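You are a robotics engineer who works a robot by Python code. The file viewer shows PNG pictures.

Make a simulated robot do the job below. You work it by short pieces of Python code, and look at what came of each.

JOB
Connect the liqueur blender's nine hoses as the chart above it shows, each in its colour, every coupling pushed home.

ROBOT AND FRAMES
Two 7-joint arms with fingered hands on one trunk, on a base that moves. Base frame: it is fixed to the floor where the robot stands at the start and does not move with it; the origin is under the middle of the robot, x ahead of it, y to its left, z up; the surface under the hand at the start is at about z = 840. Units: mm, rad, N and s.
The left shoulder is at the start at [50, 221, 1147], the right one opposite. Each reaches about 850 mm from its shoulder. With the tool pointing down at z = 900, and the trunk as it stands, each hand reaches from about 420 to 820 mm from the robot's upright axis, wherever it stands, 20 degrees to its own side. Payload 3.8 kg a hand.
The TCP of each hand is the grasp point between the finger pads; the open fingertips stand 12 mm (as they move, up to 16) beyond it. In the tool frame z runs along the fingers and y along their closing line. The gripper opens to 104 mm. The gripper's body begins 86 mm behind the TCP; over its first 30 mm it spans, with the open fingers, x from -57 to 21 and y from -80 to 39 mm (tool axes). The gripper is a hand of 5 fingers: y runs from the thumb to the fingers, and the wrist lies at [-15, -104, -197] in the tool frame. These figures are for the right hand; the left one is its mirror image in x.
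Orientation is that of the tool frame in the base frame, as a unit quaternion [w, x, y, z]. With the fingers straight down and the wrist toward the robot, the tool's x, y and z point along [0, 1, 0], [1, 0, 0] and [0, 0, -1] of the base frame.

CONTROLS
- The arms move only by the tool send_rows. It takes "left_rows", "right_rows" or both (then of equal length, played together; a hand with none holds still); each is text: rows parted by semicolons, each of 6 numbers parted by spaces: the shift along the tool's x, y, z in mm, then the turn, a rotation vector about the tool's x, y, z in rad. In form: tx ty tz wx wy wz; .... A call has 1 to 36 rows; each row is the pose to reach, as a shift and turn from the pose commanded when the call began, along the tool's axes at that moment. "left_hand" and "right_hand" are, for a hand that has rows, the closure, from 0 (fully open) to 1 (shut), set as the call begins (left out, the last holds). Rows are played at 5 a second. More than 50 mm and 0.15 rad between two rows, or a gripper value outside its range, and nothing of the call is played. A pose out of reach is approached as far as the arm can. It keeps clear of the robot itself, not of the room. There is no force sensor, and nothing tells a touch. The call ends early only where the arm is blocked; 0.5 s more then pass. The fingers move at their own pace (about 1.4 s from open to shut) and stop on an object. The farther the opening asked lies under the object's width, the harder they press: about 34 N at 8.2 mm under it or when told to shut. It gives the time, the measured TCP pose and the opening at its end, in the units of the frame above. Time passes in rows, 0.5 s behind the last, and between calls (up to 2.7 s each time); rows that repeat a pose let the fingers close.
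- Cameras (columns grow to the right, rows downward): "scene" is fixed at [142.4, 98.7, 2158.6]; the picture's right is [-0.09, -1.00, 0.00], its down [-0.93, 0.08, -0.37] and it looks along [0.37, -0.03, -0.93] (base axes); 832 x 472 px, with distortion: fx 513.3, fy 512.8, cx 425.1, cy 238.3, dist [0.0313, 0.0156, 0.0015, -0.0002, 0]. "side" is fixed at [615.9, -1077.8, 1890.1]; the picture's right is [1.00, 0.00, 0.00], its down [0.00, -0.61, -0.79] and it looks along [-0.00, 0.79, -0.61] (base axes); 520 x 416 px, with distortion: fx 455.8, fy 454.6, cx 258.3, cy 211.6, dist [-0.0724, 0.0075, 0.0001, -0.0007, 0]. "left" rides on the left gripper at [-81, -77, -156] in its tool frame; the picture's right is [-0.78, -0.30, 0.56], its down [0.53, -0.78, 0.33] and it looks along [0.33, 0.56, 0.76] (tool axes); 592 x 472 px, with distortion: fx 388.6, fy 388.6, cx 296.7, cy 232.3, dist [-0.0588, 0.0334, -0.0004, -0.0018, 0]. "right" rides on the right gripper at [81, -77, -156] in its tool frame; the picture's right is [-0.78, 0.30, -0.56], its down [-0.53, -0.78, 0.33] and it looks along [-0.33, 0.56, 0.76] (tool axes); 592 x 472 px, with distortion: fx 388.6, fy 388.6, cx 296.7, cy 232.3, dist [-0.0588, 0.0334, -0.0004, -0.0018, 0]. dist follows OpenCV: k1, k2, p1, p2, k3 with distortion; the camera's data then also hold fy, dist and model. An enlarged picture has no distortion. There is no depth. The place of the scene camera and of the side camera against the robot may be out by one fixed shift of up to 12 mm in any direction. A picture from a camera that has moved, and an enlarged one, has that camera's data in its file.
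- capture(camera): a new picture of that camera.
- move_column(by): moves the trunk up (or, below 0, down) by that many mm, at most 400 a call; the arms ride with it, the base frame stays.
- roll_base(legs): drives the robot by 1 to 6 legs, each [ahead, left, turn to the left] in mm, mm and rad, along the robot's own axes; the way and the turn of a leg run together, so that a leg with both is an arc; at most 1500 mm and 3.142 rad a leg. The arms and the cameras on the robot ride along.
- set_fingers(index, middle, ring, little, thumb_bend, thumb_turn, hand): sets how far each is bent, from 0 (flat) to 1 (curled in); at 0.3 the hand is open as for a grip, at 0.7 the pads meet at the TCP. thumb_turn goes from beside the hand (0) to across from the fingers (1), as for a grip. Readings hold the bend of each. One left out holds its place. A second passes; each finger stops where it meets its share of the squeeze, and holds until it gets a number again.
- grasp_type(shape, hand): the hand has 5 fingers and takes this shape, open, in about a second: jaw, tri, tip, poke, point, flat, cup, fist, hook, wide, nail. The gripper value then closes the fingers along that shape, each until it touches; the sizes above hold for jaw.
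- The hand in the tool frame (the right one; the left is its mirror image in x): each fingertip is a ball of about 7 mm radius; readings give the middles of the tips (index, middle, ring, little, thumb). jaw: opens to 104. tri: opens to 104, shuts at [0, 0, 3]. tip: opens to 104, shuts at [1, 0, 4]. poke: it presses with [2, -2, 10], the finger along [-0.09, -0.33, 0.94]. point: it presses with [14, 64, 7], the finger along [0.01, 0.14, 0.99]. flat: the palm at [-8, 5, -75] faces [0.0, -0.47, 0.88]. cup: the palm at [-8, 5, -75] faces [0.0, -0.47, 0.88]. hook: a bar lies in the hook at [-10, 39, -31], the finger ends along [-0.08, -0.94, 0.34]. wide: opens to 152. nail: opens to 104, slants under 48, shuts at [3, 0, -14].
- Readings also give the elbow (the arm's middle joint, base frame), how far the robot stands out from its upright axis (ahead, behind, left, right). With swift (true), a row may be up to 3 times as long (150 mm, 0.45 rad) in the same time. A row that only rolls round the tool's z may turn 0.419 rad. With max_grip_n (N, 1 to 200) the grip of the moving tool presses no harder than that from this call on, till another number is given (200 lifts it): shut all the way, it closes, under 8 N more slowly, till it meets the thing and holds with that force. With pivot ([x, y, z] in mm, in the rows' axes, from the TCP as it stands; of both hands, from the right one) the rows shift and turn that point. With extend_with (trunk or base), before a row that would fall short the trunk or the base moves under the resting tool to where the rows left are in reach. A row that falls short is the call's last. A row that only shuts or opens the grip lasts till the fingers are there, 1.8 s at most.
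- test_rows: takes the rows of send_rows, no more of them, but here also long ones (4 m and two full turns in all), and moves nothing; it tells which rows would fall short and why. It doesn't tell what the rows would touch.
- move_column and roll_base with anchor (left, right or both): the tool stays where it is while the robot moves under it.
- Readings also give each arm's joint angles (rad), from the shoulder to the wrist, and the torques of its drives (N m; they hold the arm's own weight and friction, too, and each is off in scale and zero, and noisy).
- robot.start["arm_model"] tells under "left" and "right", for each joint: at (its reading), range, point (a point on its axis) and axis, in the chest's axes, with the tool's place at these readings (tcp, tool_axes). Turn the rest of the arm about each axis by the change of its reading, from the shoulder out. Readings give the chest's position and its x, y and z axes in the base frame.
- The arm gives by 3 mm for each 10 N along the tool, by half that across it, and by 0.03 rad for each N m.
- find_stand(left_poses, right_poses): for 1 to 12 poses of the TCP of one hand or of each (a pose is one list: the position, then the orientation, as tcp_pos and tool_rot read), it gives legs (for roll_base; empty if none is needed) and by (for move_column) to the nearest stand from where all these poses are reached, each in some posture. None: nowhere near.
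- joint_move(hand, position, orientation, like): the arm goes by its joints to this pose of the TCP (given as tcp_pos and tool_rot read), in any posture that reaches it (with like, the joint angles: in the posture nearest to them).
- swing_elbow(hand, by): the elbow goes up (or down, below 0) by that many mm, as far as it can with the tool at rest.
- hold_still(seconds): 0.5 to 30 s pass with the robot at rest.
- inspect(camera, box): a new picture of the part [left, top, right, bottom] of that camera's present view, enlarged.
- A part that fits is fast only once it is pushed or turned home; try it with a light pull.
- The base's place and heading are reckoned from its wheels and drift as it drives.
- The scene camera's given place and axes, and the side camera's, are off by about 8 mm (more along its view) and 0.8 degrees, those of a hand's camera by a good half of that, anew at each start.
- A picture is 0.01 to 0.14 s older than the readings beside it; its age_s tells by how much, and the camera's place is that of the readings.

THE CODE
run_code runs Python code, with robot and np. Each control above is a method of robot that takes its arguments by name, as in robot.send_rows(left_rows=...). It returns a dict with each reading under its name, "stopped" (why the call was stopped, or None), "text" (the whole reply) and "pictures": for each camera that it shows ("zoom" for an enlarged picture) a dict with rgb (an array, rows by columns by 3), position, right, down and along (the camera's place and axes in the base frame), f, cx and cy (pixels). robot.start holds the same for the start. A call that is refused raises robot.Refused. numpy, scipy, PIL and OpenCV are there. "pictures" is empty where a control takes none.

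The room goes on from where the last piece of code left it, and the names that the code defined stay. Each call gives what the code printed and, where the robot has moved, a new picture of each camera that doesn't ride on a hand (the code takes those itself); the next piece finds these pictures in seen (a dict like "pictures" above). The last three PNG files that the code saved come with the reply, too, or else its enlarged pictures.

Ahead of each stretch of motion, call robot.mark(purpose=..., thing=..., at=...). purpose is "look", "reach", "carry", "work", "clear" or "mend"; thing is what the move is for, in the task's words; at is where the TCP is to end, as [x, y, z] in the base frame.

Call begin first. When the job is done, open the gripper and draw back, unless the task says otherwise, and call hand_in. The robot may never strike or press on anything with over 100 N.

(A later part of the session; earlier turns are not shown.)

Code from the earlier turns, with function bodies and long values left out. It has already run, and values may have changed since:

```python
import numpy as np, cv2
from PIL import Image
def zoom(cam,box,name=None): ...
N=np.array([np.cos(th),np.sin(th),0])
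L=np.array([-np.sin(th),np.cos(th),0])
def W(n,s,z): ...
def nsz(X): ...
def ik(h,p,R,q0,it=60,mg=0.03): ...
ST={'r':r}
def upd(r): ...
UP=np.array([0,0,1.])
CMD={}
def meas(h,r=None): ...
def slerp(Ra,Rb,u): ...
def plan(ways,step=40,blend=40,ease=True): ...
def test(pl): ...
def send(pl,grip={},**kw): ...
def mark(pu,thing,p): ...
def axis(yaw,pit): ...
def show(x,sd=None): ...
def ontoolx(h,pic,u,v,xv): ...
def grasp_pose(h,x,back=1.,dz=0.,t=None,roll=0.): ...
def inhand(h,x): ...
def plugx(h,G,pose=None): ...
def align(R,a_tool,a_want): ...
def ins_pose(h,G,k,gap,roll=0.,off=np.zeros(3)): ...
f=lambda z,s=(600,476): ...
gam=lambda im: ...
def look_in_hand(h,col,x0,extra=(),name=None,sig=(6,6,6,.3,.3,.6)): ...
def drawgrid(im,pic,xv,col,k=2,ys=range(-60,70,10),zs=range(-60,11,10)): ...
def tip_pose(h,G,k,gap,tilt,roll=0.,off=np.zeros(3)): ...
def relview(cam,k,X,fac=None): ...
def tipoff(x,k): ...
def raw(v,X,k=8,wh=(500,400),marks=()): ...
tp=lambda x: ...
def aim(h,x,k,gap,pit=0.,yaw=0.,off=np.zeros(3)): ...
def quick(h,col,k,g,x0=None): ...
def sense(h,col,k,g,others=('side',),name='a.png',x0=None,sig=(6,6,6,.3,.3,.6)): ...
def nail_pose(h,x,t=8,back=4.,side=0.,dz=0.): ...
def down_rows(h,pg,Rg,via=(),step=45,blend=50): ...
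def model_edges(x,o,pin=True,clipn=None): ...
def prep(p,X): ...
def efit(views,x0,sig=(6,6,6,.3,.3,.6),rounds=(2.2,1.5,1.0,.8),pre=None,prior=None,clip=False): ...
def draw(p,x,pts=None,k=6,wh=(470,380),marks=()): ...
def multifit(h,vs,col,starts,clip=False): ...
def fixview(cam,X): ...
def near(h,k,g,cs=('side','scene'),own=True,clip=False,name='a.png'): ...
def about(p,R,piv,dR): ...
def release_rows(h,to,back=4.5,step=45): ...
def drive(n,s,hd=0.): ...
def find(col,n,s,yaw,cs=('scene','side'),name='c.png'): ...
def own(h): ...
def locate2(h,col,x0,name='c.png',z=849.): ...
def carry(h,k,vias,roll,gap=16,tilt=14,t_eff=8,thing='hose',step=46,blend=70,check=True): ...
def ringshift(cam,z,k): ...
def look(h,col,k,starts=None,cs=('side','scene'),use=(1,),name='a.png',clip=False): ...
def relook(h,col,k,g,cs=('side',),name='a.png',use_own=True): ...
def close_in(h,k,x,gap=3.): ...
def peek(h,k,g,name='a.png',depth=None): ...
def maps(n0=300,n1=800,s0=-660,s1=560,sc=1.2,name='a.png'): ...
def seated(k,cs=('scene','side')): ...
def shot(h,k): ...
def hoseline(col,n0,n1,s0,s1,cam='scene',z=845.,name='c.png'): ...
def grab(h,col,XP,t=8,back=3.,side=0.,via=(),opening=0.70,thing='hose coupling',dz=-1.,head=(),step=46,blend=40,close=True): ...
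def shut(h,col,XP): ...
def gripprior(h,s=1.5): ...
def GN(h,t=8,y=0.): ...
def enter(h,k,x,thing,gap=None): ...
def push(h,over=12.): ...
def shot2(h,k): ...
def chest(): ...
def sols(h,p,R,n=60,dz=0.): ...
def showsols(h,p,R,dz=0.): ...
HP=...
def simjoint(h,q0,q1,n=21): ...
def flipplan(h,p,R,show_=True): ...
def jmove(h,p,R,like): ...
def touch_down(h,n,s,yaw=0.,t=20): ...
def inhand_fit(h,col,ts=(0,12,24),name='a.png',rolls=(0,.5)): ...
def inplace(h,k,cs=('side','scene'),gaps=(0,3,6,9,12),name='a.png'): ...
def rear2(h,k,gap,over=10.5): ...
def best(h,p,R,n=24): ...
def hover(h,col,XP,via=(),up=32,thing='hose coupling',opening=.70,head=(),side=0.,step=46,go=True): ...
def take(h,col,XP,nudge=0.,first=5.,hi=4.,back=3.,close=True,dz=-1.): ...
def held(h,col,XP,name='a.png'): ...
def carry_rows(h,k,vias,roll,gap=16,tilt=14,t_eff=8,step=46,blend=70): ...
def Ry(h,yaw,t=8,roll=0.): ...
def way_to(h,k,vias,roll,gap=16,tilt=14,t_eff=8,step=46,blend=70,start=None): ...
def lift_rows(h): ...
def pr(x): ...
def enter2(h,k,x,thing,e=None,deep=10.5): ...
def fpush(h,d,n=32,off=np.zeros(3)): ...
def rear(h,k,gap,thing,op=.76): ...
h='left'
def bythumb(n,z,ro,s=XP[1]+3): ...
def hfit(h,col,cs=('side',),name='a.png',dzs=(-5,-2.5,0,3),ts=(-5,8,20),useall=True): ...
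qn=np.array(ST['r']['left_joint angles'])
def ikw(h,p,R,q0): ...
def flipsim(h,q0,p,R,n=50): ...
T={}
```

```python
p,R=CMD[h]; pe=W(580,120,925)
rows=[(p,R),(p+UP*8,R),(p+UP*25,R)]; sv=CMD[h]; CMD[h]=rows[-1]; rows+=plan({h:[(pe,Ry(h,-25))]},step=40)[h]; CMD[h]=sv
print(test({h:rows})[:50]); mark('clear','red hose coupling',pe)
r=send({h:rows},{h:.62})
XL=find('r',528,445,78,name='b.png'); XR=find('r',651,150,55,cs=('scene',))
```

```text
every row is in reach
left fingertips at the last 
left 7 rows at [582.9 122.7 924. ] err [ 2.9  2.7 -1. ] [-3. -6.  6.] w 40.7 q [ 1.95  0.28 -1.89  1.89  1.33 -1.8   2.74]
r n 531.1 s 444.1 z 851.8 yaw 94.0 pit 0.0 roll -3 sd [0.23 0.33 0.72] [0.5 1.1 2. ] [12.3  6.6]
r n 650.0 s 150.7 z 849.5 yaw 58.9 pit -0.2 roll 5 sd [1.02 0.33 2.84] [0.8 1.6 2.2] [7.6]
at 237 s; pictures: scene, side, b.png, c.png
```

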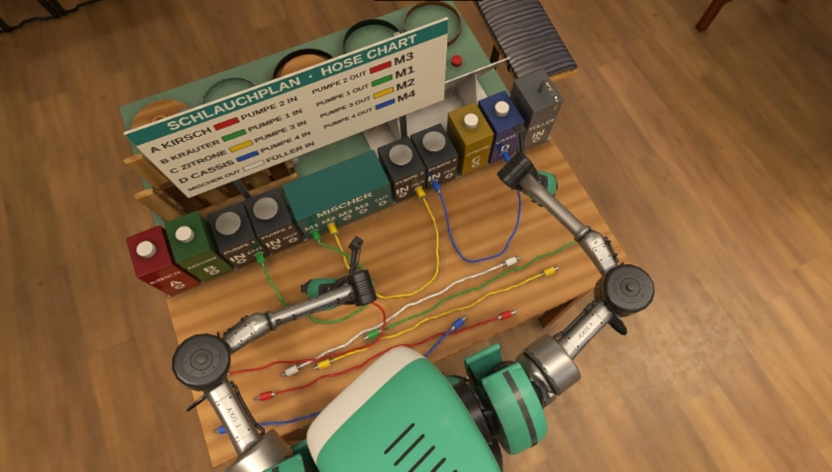

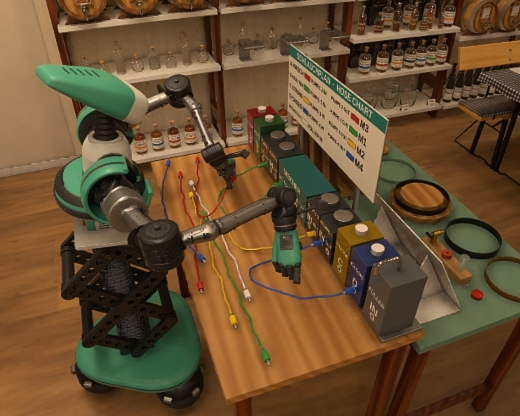

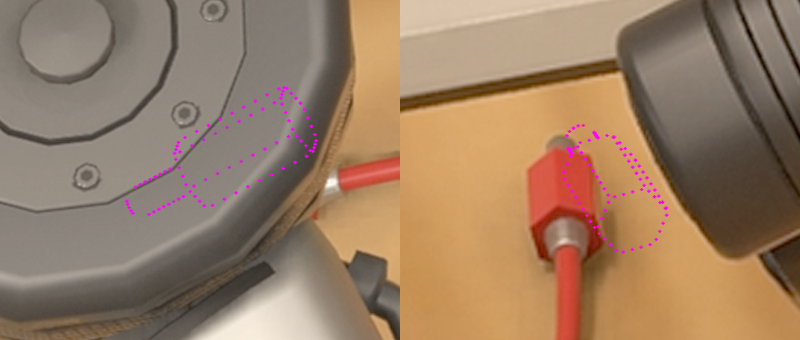

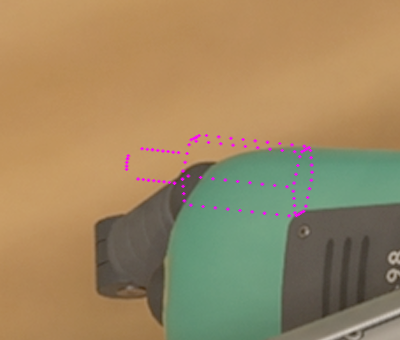

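```python
a_=gam(robot.capture(camera='left')['pictures']['left']['rgb']); b_=zoom('side',[190,140,290,220])
Image.fromarray(np.hstack([cv2.resize(a_,(597,476)),f(b_)])).save('a.png'); print(ST['r']['left_fingertips'])
```

```text
[[-1.3, 26.6, -14.2], [8.4, -4.3, -47.2], [25.4, -7.1, -55.4], [36.5, -7.5, -62.3], [-0.3, -29.0, -14.4]]
at 237 s; pictures: a.png
```

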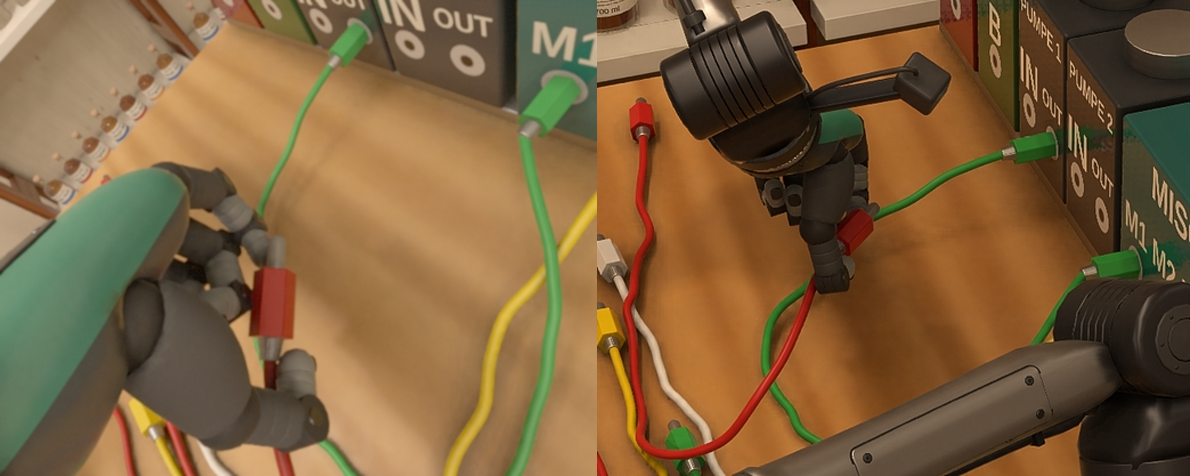

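```python
B=np.array([-3,0,-14.6])
def at(n,s,z,yaw,t=4,ro=0): R=Ry(h,yaw,t,ro); return W(n,s,z)-R@(B*[1 if h=='left' else -1,1,1]),R
rows=plan({h:[at(628,150,875,-22),at(630,152,852,-18)]},step=35)[h]
rows+=[at(630,152,851.5,yw) for yw in(-10,-2,6,14,22,28)]
t=test({h:rows}); print(len(rows),t[:200])
if t.startswith('every'):
    mark('mend','red hose coupling, set down',rows[-1][0]); r=send({h:rows})
    a_=gam(robot.capture(camera='left')['pictures']['left']['rgb']); Image.fromarray(np.hstack([cv2.resize(a_,(597,476)),f(own(h))])).save('a.png')
```

```text
11 every row is in reach
left fingertips at the last pose, as now bent (base frame): [[517.0, 382.0, 850.0], [532.0, 352.0, 882.0], [523.0, 337.0, 889.0], [516.0, 328.0, 895.0], [558.0, 344.0, 850.0]]
left 11 rows at [629.1 150.4 836.2] err [ 0.8 -0.7 -0.5] [ 1. -2.  2.] w 41.0 q [ 2.   -0.14 -2.48  1.16  2.2  -1.56  3.02]
at 240 s; pictures: scene, side, a.png
```

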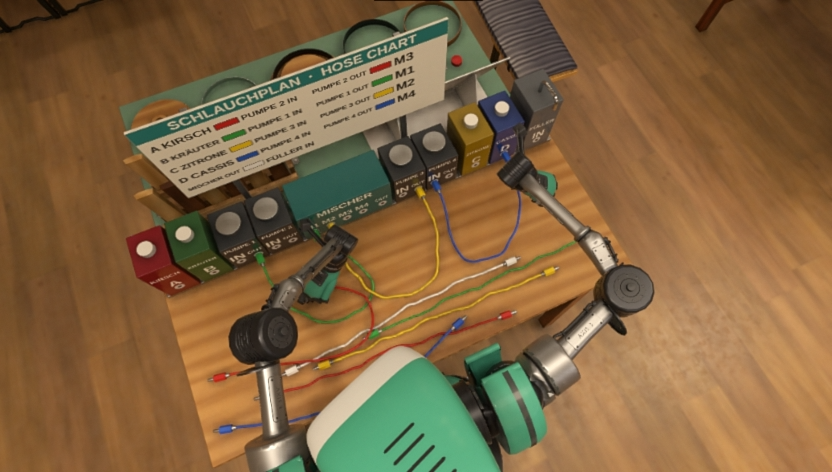

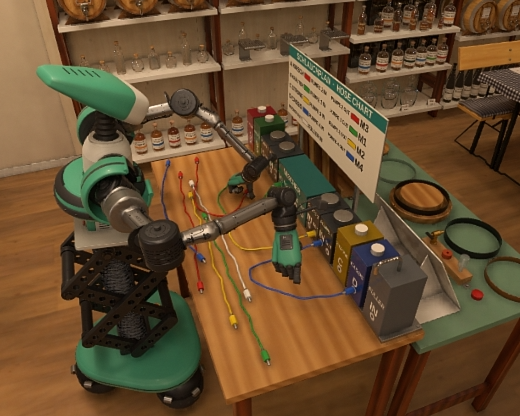

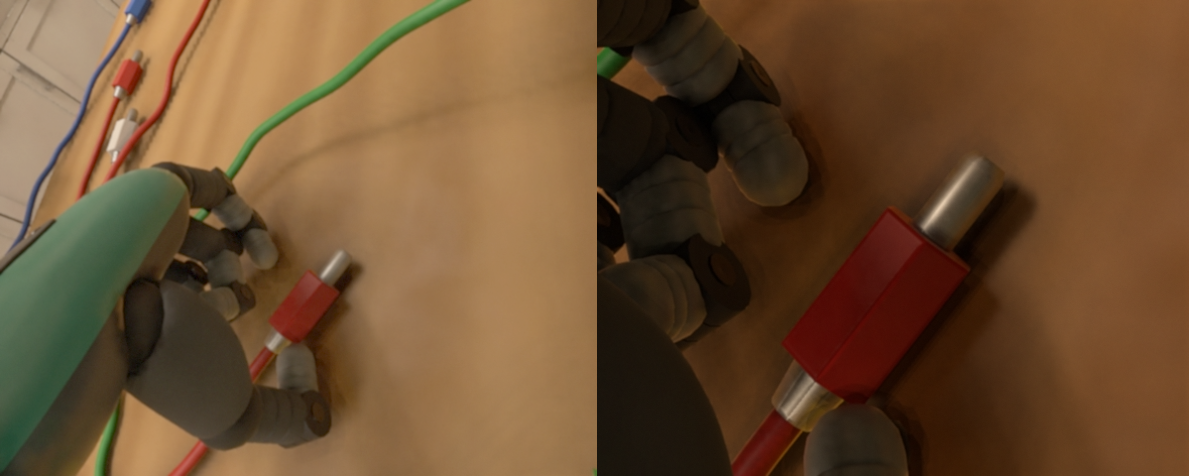

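```python
p,R=CMD[h]; pe=W(580,120,925); y_=R[:,1]
rows=[(p-y_*4+UP*2,R),(p-y_*5+UP*14,R),(p-y_*5+UP*35,R)]; sv=CMD[h]; CMD[h]=rows[-1]; rows+=plan({h:[(pe,Ry(h,-25))]},step=44)[h]; CMD[h]=sv
XL=find('r',500,425,80,name='b.png')
t=test({h:rows}); print(t[:150]); mark('clear','red hose coupling',pe)
r=send({h:rows},{h:.62})
a_=gam(robot.capture(camera='left')['pictures']['left']['rgb']); Image.fromarray(a_).save('a.png')
flipsim(h,np.array(r['left_joint angles']),W(XL[0],XL[1]-3,915),Ry(h,np.degrees(XL[3])),120);
```

```text
r n 515.9 s 448.8 z 847.0 yaw 79.9 pit -0.8 roll 0 sd [0.08 0.12 0.22] [0.3 0.5 0.8] [36.3 38.5]
every row is in reach
left fingertips at the last pose, as now bent (base frame): [[505.0, 344.0, 938.0], [487.0, 314.0, 969.0], [469.0, 313.0, 975.0]
left 12 rows at [581.2 123.2 923.8] err [ 1.2  3.2 -1.2] [ 0.  1. -2.] w 41.0 q [ 2.15  0.2  -2.07  1.88  1.5  -1.61  2.76]
   dev 175 mg 0.17 [ 2.24  0.99 -2.37  1.76 -1.18  1.84  0.47] max n 741 at [ 741.   44. 1022.] min z 904 s range -6.0 497.0
at 243 s; pictures: scene, side, b.png, a.png
```

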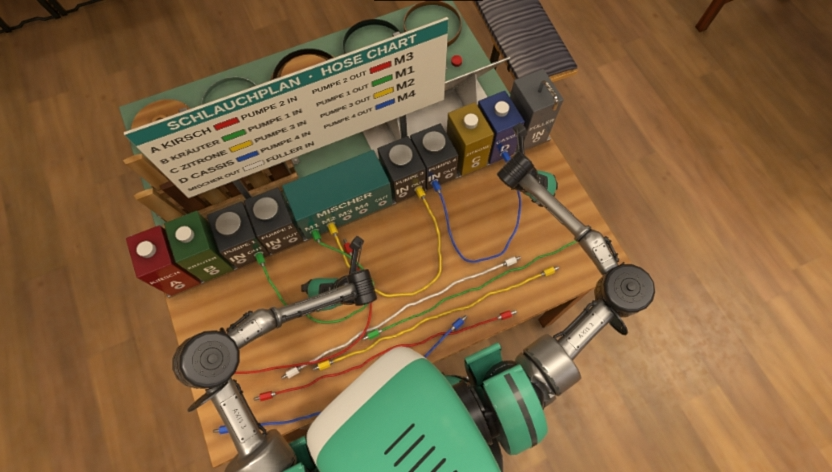

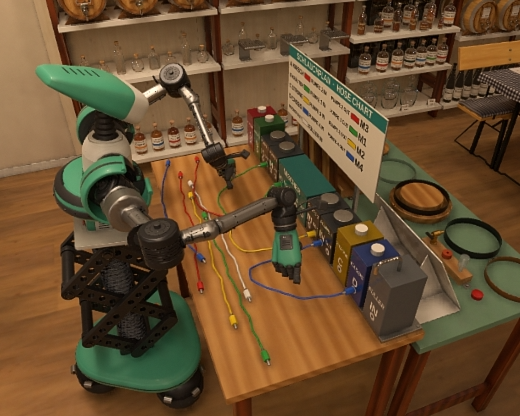

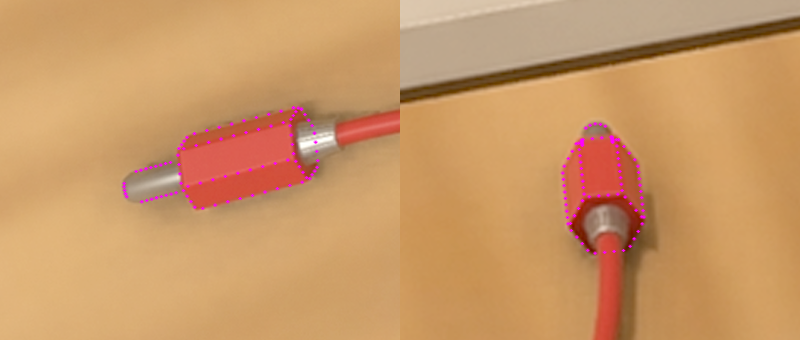

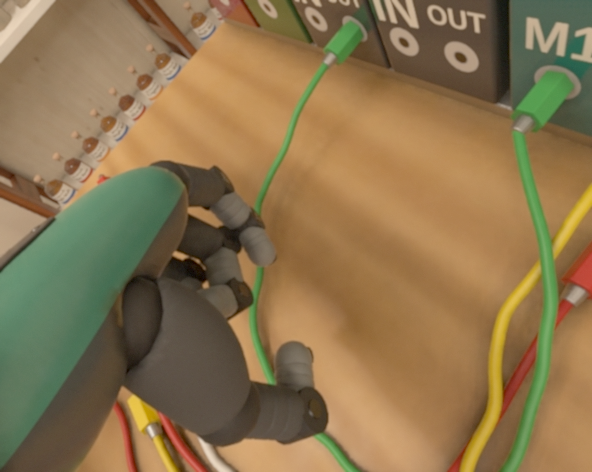

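```python
maps()
a_=zoom('scene',[290,215,400,315]); b_=zoom('left',[392,150,592,472]); c_=robot.capture(camera='right')['pictures']['right']
Image.fromarray(gam(np.hstack([f(a_),f(b_),f(c_)]))).save('b.png')
```

```text
at 243 s; pictures: a.png
```

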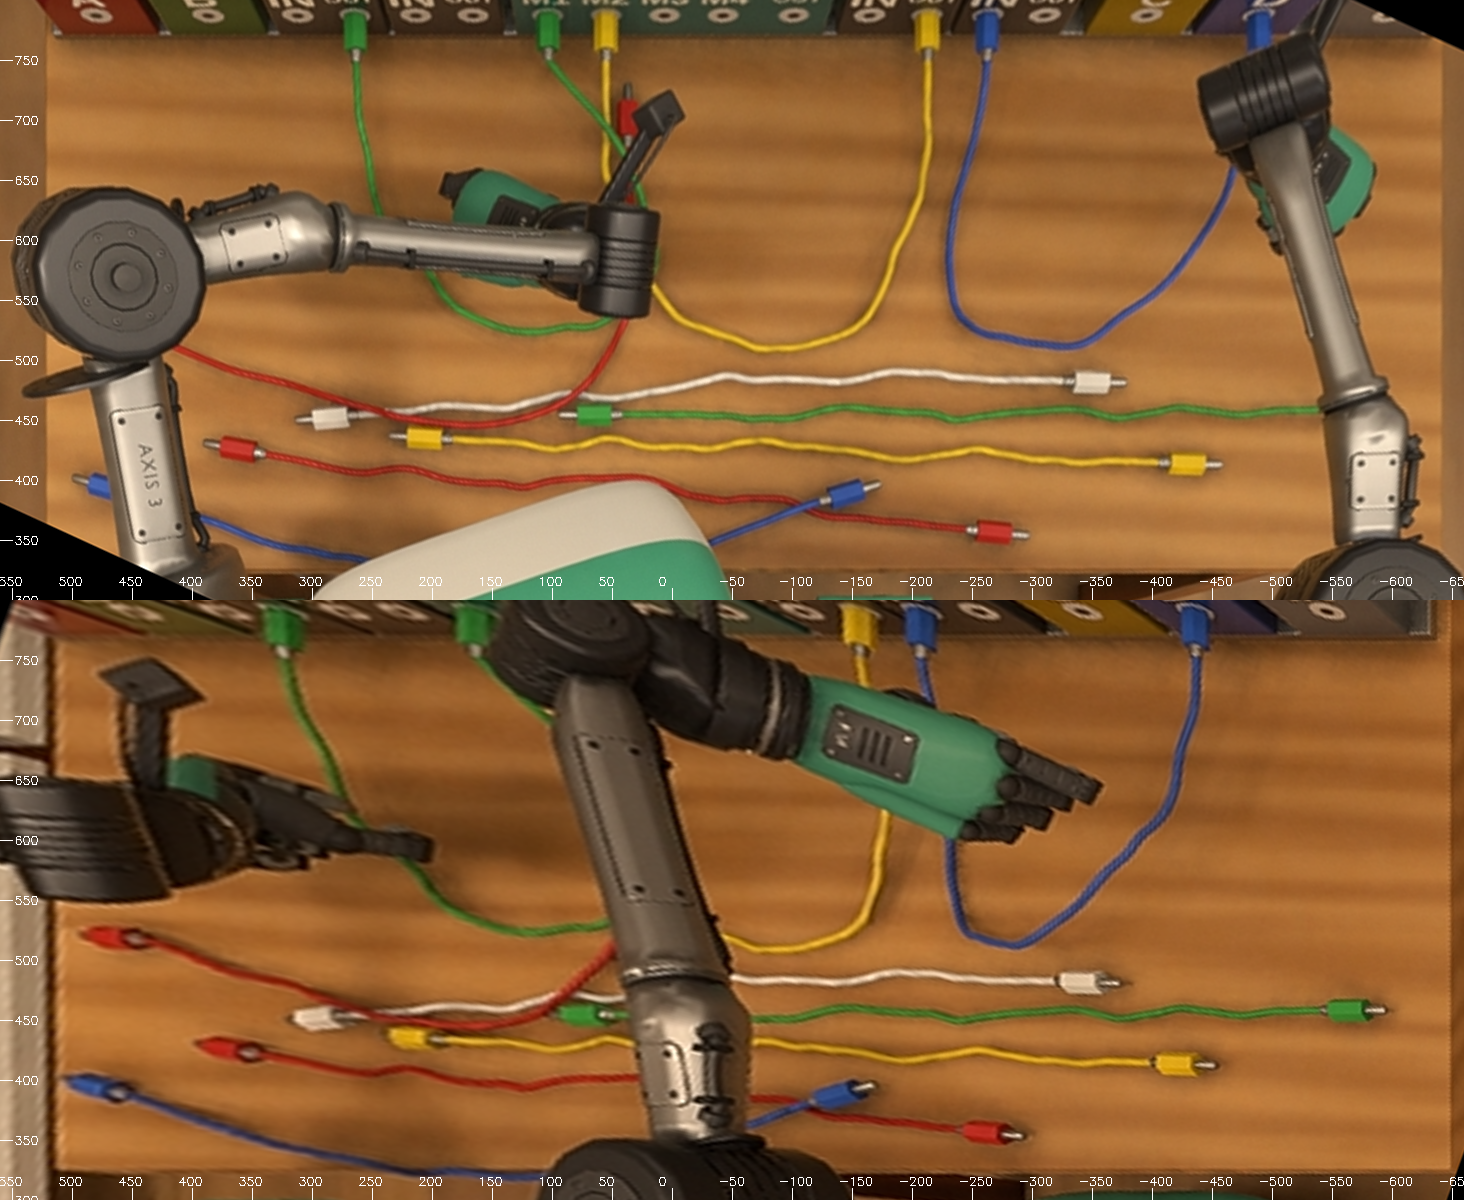

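View b.png

```text
The path b.png is not an absolute path, it should start with `/`. Maybe you meant /b.png?
```

```python
Image.fromarray(gam(np.hstack([f(a_),f(b_),f(c_)]))).save('d.png')
```

```text
at 243 s; pictures: none, as the robot has not moved
```

```python
Image.fromarray(gam(np.hstack([f(a_),f(b_),f(c_)]))).save('a.png')
```

```text
at 243 s; pictures: none, as the robot has not moved
```

```python
import os
print(os.getcwd(), Image.open('a.png').size, os.path.getsize('a.png'), a_['rgb'].shape, b_['rgb'].shape)
Image.fromarray(gam(a_['rgb'])).save('b.png'); Image.fromarray(gam(b_['rgb'])).save('c.png')
```

```text
/workdir/runs/start0 (2024, 476) 1106449 (474, 832, 3) (476, 592, 3)
at 243 s; pictures: b.png, c.png
```

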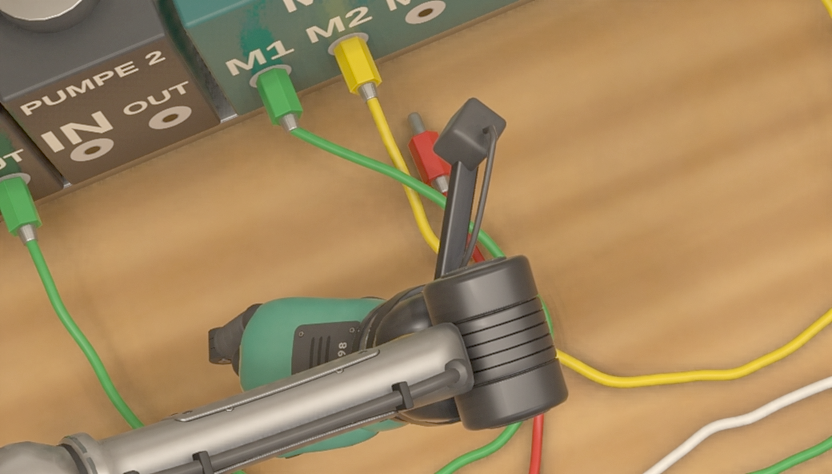

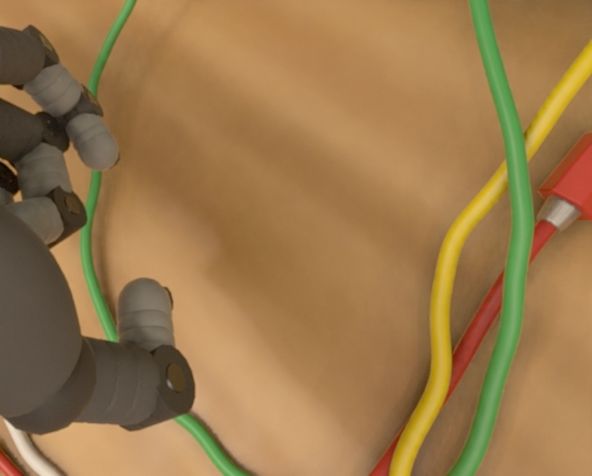

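```python
X2L=find('r',427,362,82,name='b.png'); X2R=find('r',357,-268,-92,name='c.png')
for b in [(X2L[0],X2L[1]-3,905),(X2L[0]+20,X2L[1]+60,915),(X2L[0]+50,X2L[1]+90,915)]:
    print(np.round(b)); flipsim(h,np.array(ST['r']['left_joint angles']),W(*b),Ry(h,np.degrees(X2L[3])),140)
```

```text
r n 425.3 s 360.1 z 846.9 yaw 79.1 pit 0.4 roll 0 sd [0.07 0.11 0.23] [0.2 0.5 0.8] [36.2 39. ]
r n 356.4 s -266.9 z 847.1 yaw -95.3 pit 1.0 roll 0 sd [0.06 0.08 0.15] [0.2 0.5 0.7] [34.4 44.2]
[425. 357. 905.]
   dev 167 mg 0.22 [ 2.12  1.07 -2.19  2.16 -1.15  1.79  0.87] max n 698 at [ 698.   24. 1006.] min z 901 s range -42.0 407.0
[445. 420. 915.]
   dev 152 mg 0.15 [ 2.34  1.15 -2.41  2.08 -1.2   1.84  0.65] max n 721 at [ 721.   49. 1019.] min z 909 s range -2.0 470.0
[475. 450. 915.]
   dev 163 mg 0.14 [ 2.3   1.13 -2.39  1.93 -1.24  1.87  0.53] max n 734 at [ 734.   50. 1025.] min z 906 s range 4.0 500.0
at 243 s; pictures: b.png, c.png
```

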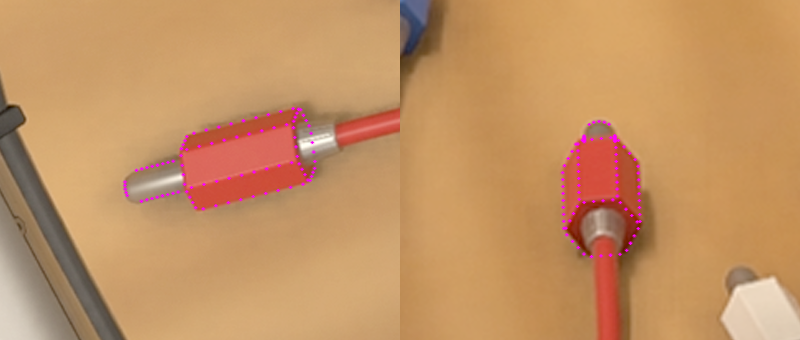

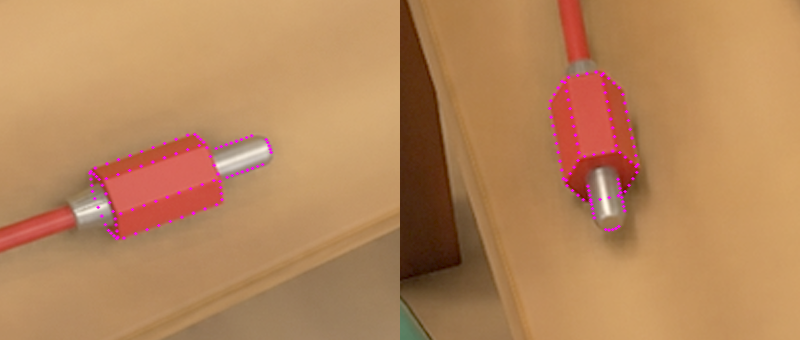

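```python
p=W(425,357,905); R=Ry('left',79)
mark('reach','second red hose, left coupling',p)
r=jmove('left',p,R,[2.12,1.07,-2.19,2.16,-1.15,1.79,0.87])
maps(); XR=find('r',700,35,0,cs=('scene',))
```

```text
left [425.4 356.6 905.4] [ 0.4 -0.4  0.4] [ 2.08  1.08 -2.14  2.17 -1.16  1.81  0.88] 247.9
r n 697.5 s 37.3 z 849.2 yaw -0.3 pit -0.6 roll -7 sd [1.11 0.09 2.72] [0.4 0.8 1.1] [32.3]
at 248 s; pictures: scene, side, a.png, c.png
```

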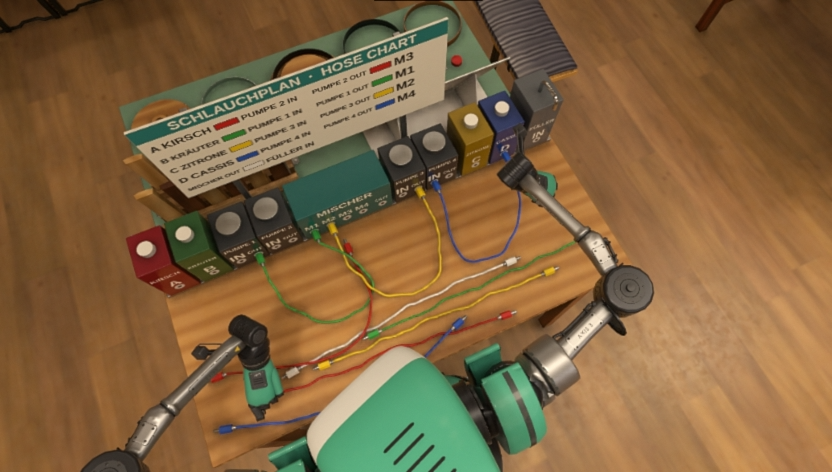

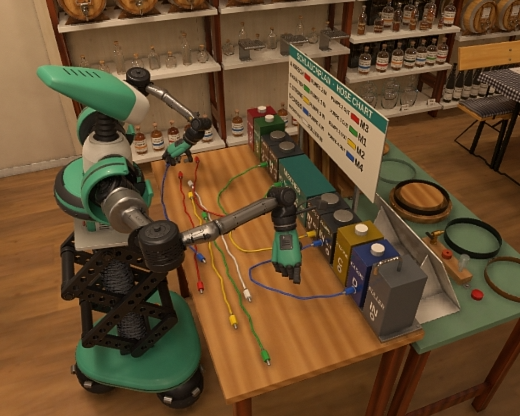

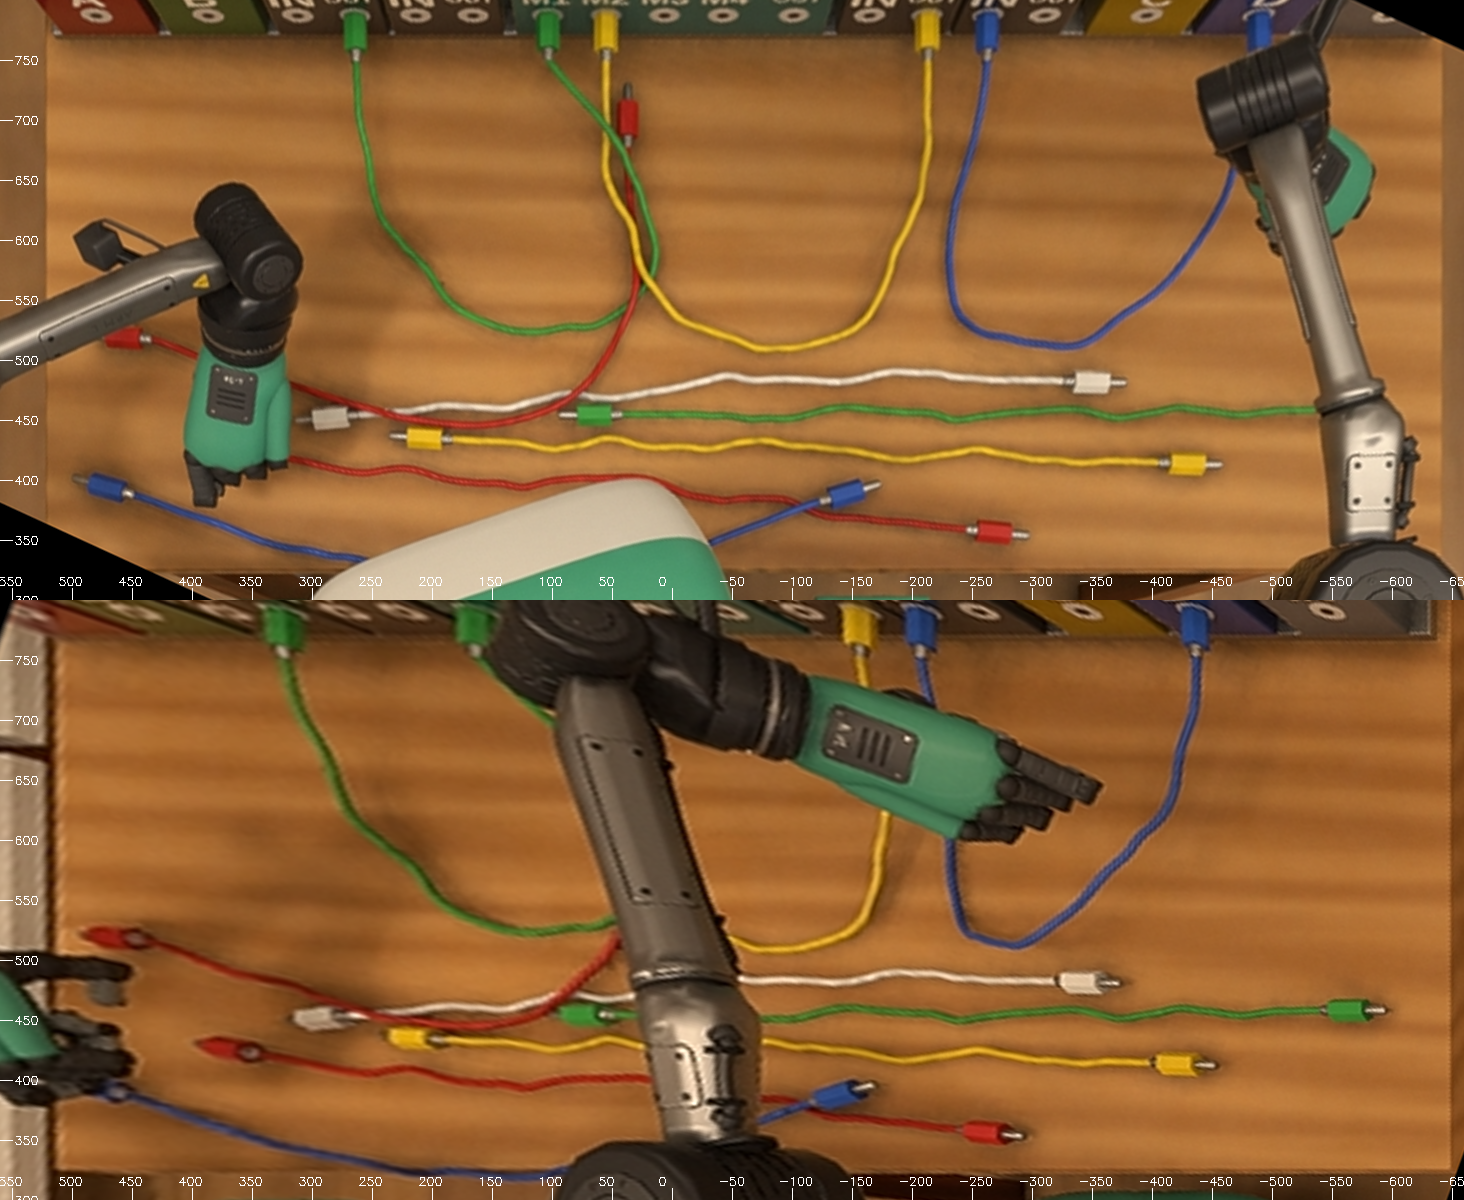

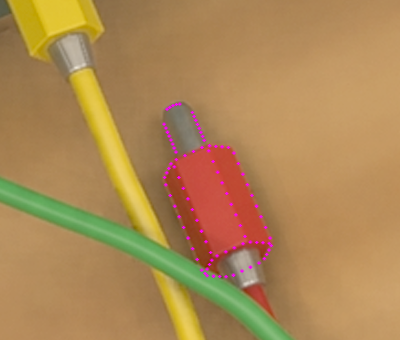

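```python
h='right'
def pinch_pose(h,X,t=8,ro=8,back=3.,side=0.,z=848.):
    a=axis(X[3],0); R=Ry(h,np.degrees(X[3]),t,ro); b=np.array([2.5,-1.,-14.2]) if h=='right' else np.array([-2.6,1.,-14.8])
    return W(X[0],X[1],z)-a*back+np.cross(UP,a)*side-R@b,R
pg,Rg=pinch_pose(h,XR,t=15,ro=8)
pre=pg-L*62+UP*20
rows=plan({h:[(W(640,-200,960),Ry(h,-8,14,10)),(pre-L*30+UP*35,Rg),(pre,Rg)]},step=46,blend=50)[h]
t=test({h:rows+[(pg+UP*20,Rg),(pg,Rg)]}); print(len(rows),t[:200])
if t.startswith('every'):
    mark('reach','red hose coupling',pg); r=send({h:rows},{h:.75},max_grip_n=200)
    XP=locate2(h,'r',XR,z=847.5)
    Image.fromarray(gam(robot.capture(camera=h)['pictures'][h]['rgb'])).save('a.png')
```

```text
12 every row is in reach
right fingertips at the last pose, as now bent (base frame): [[646.0, 256.0, 844.0], [620.0, 271.0, 878.0], [603.0, 267.0, 881.0], [591.0, 263.0, 885.0], [630.0, 300.0, 852.0]]
right 12 rows at [696.2 -23.3 853.5] err [ 0.4  0.4 -0.1] [-6.  1. -1.] w 26.1 q [ 1.79  0.32 -1.98  1.45 -1.85  1.58 -0.3 ]
plug n 699.3 s 36.6 z 847.6 yaw -0.8 pit 0.2 roll -8 [43.7] | free z 846.6
at 251 s; pictures: scene, side, c.png, a.png
```

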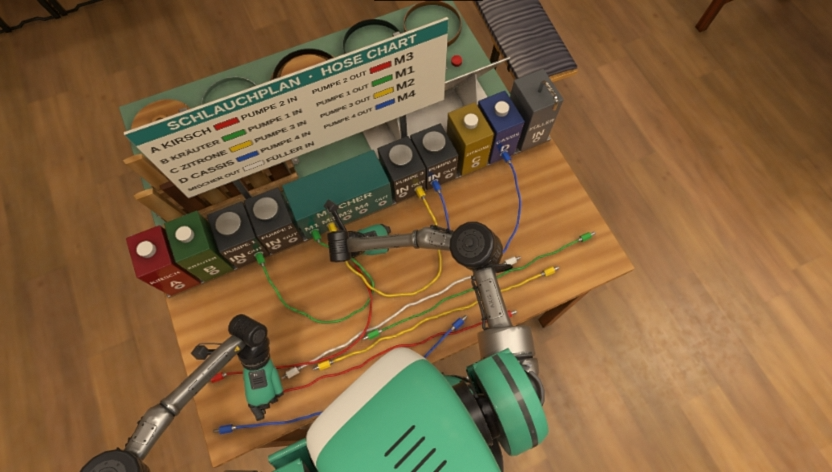

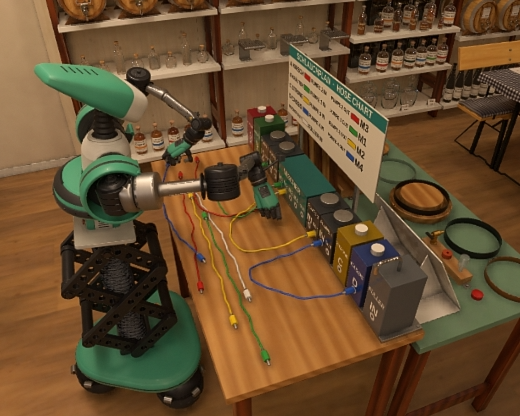

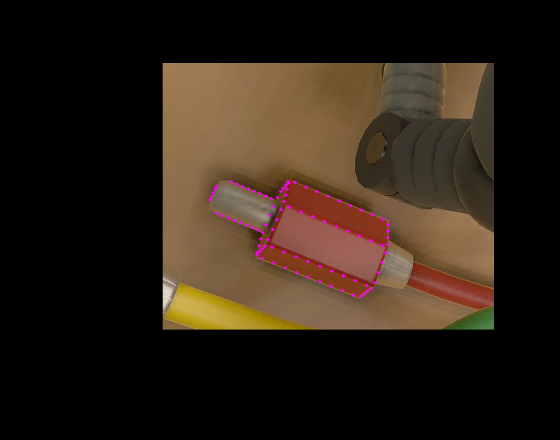

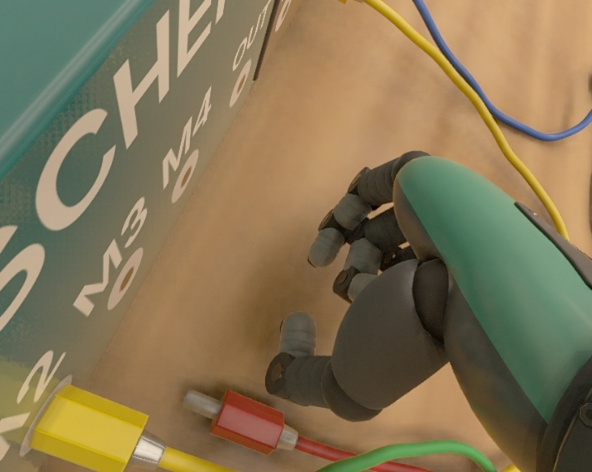

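```python
pg,Rg=pinch_pose(h,XP,t=15,ro=8,z=847.8)
rows=[(pg-L*42+UP*17,Rg),(pg-L*24+UP*16,Rg),(pg-L*9+UP*16,Rg),(pg+L*1+UP*15,Rg),(pg+L*.5+UP*6,Rg),(pg,Rg)]
r=send({h:rows}); print(r[h+'_fingertips'],r[h+'_joint torques'])
x,g,_=held(h,'r',XP,name='b.png')
Image.fromarray(gam(robot.capture(camera=h)['pictures'][h]['rgb'])).save('a.png')
```

```text
right 6 rows at [698.9  37.9 836.3] err [1.4 0.3 2.9] [-0. -1. -3.] w 27.1 q [ 1.72  0.12 -1.96  1.25 -1.84  1.6  -0.28]
[[1.9, 20.0, -13.9], [-8.8, -3.7, -48.8], [-25.1, -6.9, -55.1], [-36.4, -8.3, -62.2], [1.6, -20.7, -15.7]] [11.71, -2.59, 5.36, 1.15, 0.35, -0.36, -0.18]
right n 695.8 s 34.6 z 844.9 yaw -4.7 pit -3.4 roll 5 [34.7] [-0.6  2.1 -9.4] [0.95 0.07 0.31]
at 253 s; pictures: scene, side, b.png, a.png
```

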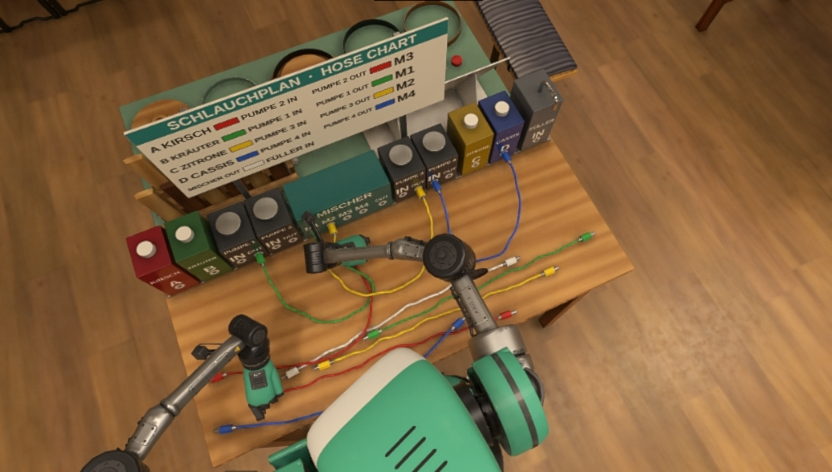

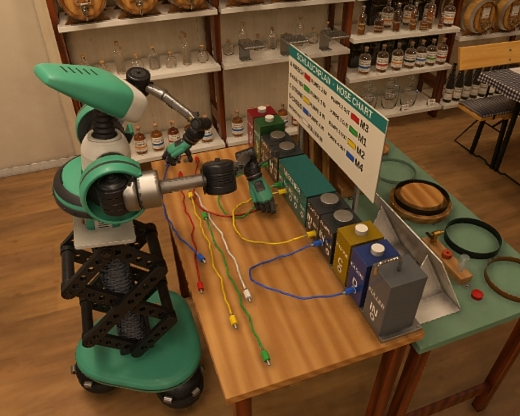

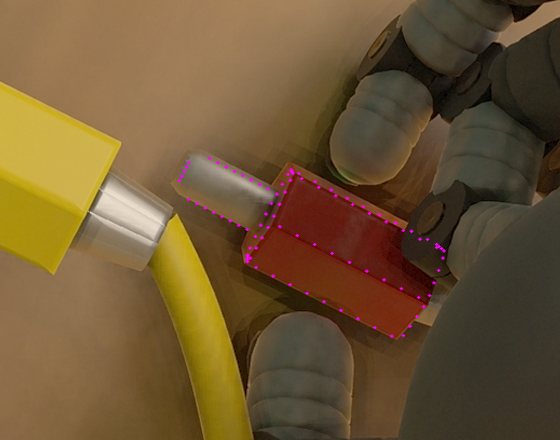

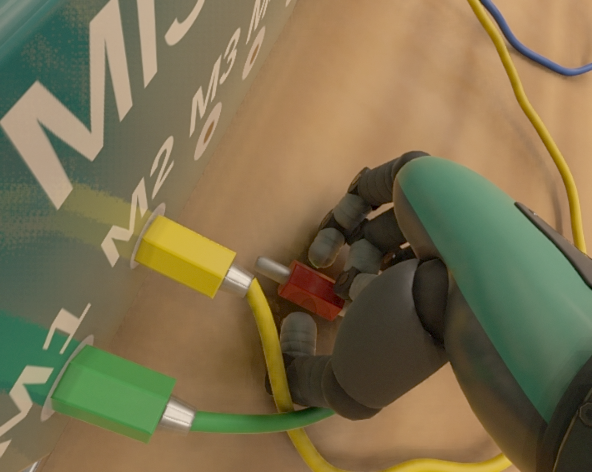

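```python
z=own(h); best_=None
for ro in(0,.5):
  for dn in(0,2,4):
    x0=np.array([696+dn,35.5,847.5,np.radians(-3),0,ro]); x1,sd,s_,_=efit([z],x0,sig=(3,3,.1,.2,.04,.3))
    if best_ is None or s_[0]>best_[0]: best_=(s_[0],x1)
XP=best_[1]; print(best_[0],show(XP))
pg,Rg=pinch_pose(h,XP,t=12,ro=6,z=847.8); err=meas(h)[0]-CMD[h][0]
pg2=pg-np.array([err[0]*.5,err[1]*.5,1.5])
print(nsz(pg2-CMD[h][0]))
r=send({h:[(pg2,Rg)]})
r=send({h:[(pg2+UP*.7,Rg)]},{h:1.0},max_grip_n=5); print(r[h+'_fingertips'])
x,g=hfit(h,'r',cs=(),dzs=(-2.5,0,2.5),ts=(12,))
```

```text
42.38846957686937 n 696.8 s 35.4 z 847.5 yaw -3.3 pit 0.5 roll 4
[-3.891 -1.766 -1.572]
right 1 rows at [694.9  36.2 835.5] err [1.2 0.4 3.6] [-2. -0. -5.] w 27.1 q [ 1.7   0.08 -1.96  1.17 -1.8   1.65 -0.31]
right 1 rows at [695.3  37.5 835.1] err [1.7 1.6 2.5] [-0. -1.  1.] w 12.7 q [ 1.7   0.08 -1.96  1.18 -1.8   1.65 -0.31]
[[4.8, 11.8, -14.4], [-9.6, -4.3, -51.8], [-25.0, -7.5, -58.6], [-36.0, -8.1, -65.0], [3.0, -16.4, -15.0]]
[35.2] n 693.5 s 35.2 z 844.7 yaw -4.6 pit 3.2 roll 20 [  0.4   1.4 -10. ] [0.99 0.02 0.15]
[33.6] n 695.0 s 36.3 z 847.9 yaw -3.2 pit 7.2 roll 4 [  2.4  -0.2 -12.6] [ 1.   -0.01  0.09]
[33.5] n 694.9 s 36.2 z 847.8 yaw -3.3 pit 6.7 roll 4 [  2.3  -0.1 -12.5] [ 1.   -0.01  0.09]
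at 255 s; pictures: scene, side, a.png
```

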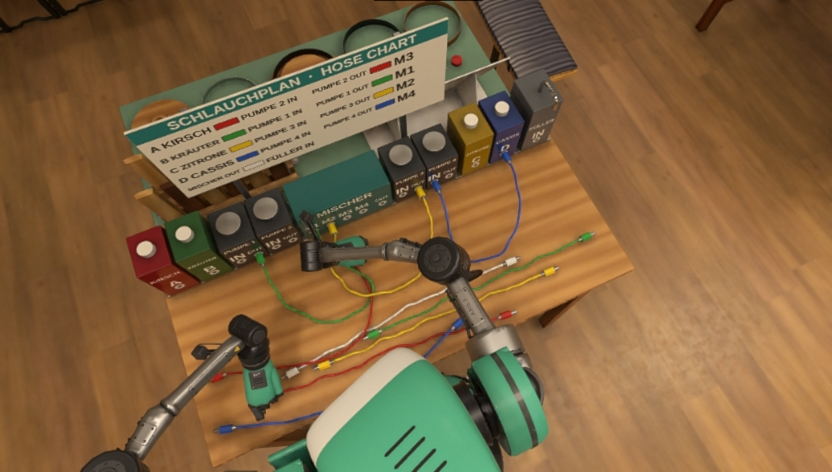

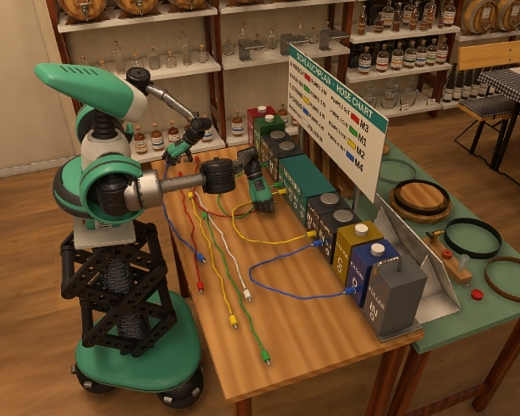

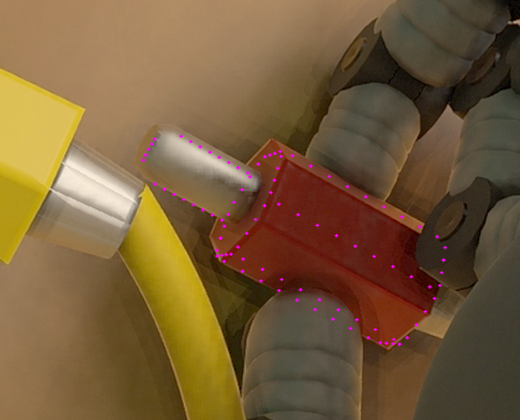

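```python
p0,R0=CMD[h]
lift=[(p0+UP*4,R0),(p0+UP*9-L*4,R0),(p0+UP*14-L*16,R0)]
pi_,Ri=tip_pose(h,GN(h,6,0.),'M3',16,13,27)
sv=CMD[h]; CMD[h]=lift[-1]
way=plan({h:[(W(696,-14,858),slerp(R0,Ri,.3)),(pi_-N*12-L*16+UP*3,Ri),(pi_,Ri)]},step=24,blend=15)[h]; CMD[h]=sv
pe,Re=tip_pose(h,GN(h,6,0.),'M3',-23,13,27)
t=test({h:lift+way+[(pe+UP*7,Re)]}); print(len(way),t[:200])
if t.startswith('every'):
    mark('carry','red hose to M3',pi_); r=send({h:lift+way}); print(r[h+'_fingertips'])
    x,g,vs=look(h,'r','M3',use=(1,2))
```

```text
8 every row is in reach
right fingertips at the last pose, as now bent (base frame): [[714.0, 261.0, 884.0], [690.0, 251.0, 919.0], [674.0, 245.0, 922.0], [663.0, 239.0, 924.0], [701.0, 283.0, 897.0]]
right 11 rows at [721.8  13.4 869.2] err [2.3 1.3 0. ] [-6.  0.  1.] w 10.9 q [ 1.76  0.46 -1.87  1.52 -1.87  1.32 -0.36]
[[4.0, 11.7, -12.5], [-8.1, -2.9, -57.2], [-24.2, -5.4, -64.5], [-35.4, -5.2, -68.8], [2.5, -15.2, -15.4]]
rings [array([-0.6,  0.3]), array([0., 0.]), array([-0.2, -0. ])]
55.7 n 720.7 s 4.8 z 883.3 yaw -4.5 pit 15.7 roll 17 [30.7 13.9 11.1] tip [-16.8  -4.7   1.9]
53.6 n 720.4 s 5.3 z 882.1 yaw -4.7 pit 5.8 roll 25 [35.  12.1  6.5] tip [-16.1  -4.3  -4.5]
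in hand [  3.8   1.4 -16.1] [1.   0.05 0.03]
at 257 s; pictures: scene, side, a.png
```

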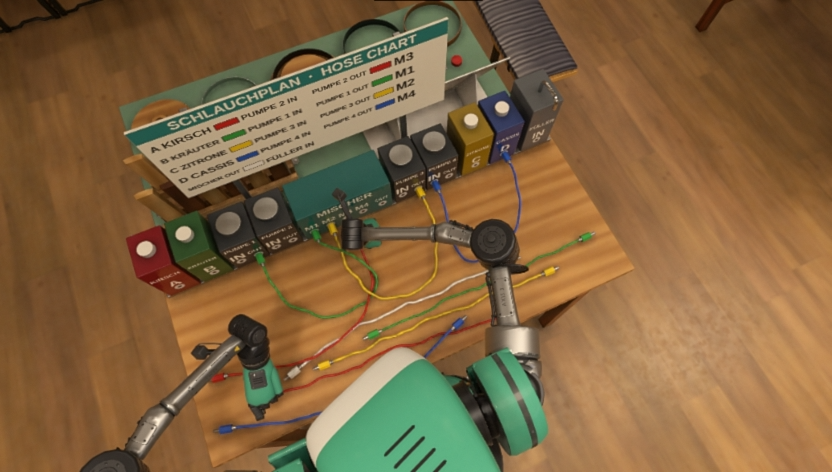

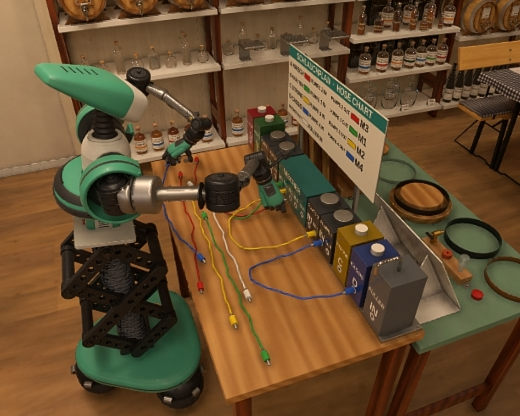

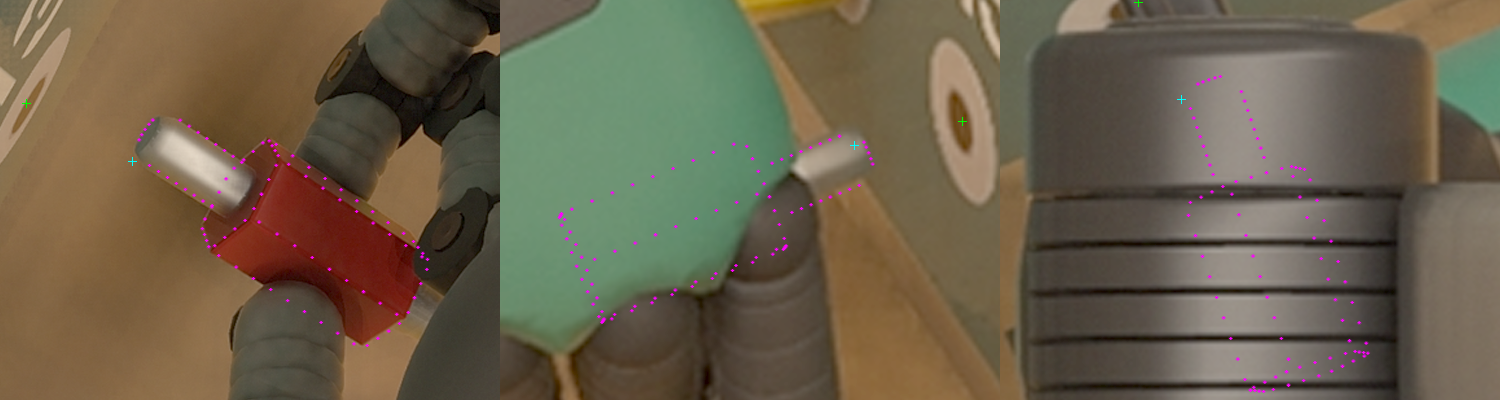

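```python
x[4]=np.radians(17.5)-0*x[4] if False else x[4]
e_=tipoff(x,'M3'); xx=x.copy(); xx[4]=np.radians(17.5)
r=enter2(h,'M3',xx,'red hose into M3',e=e_+[0,0,.4],deep=11.5)
x,g=inplace(h,'M3')
```

```text
right 7 rows at [746.3  15.  877.2] err [0.1 0.6 0.7] [-6.  0.  1.] w 10.6 q [ 1.76  0.4  -1.85  1.39 -1.84  1.32 -0.44]
[[3.0, 12.1, -12.3], [-8.1, -2.9, -57.2], [-24.2, -5.4, -64.5], [-35.4, -5.2, -68.8], [2.8, -13.9, -15.7]] [17.98, -0.11, 8.63, -1.26, -1.21, -0.57, 0.08]
M3 gap 10.0 n 741.7 s 9.5 z 888.8 yaw 0.0 pit 1.0 roll 6 [31.1]
M3 gap 1.1 n 750.5 s 6.9 z 889.3 yaw -0.2 pit -1.1 roll 8 [27.1]
M3 gap 10.5 n 741.1 s 7.3 z 889.4 yaw -0.1 pit -2.5 roll -10 [26.8]
in hand [ -0.5  -0.6 -13.6] [0.95 0.09 0.29]
at 259 s; pictures: scene, side, a.png
```

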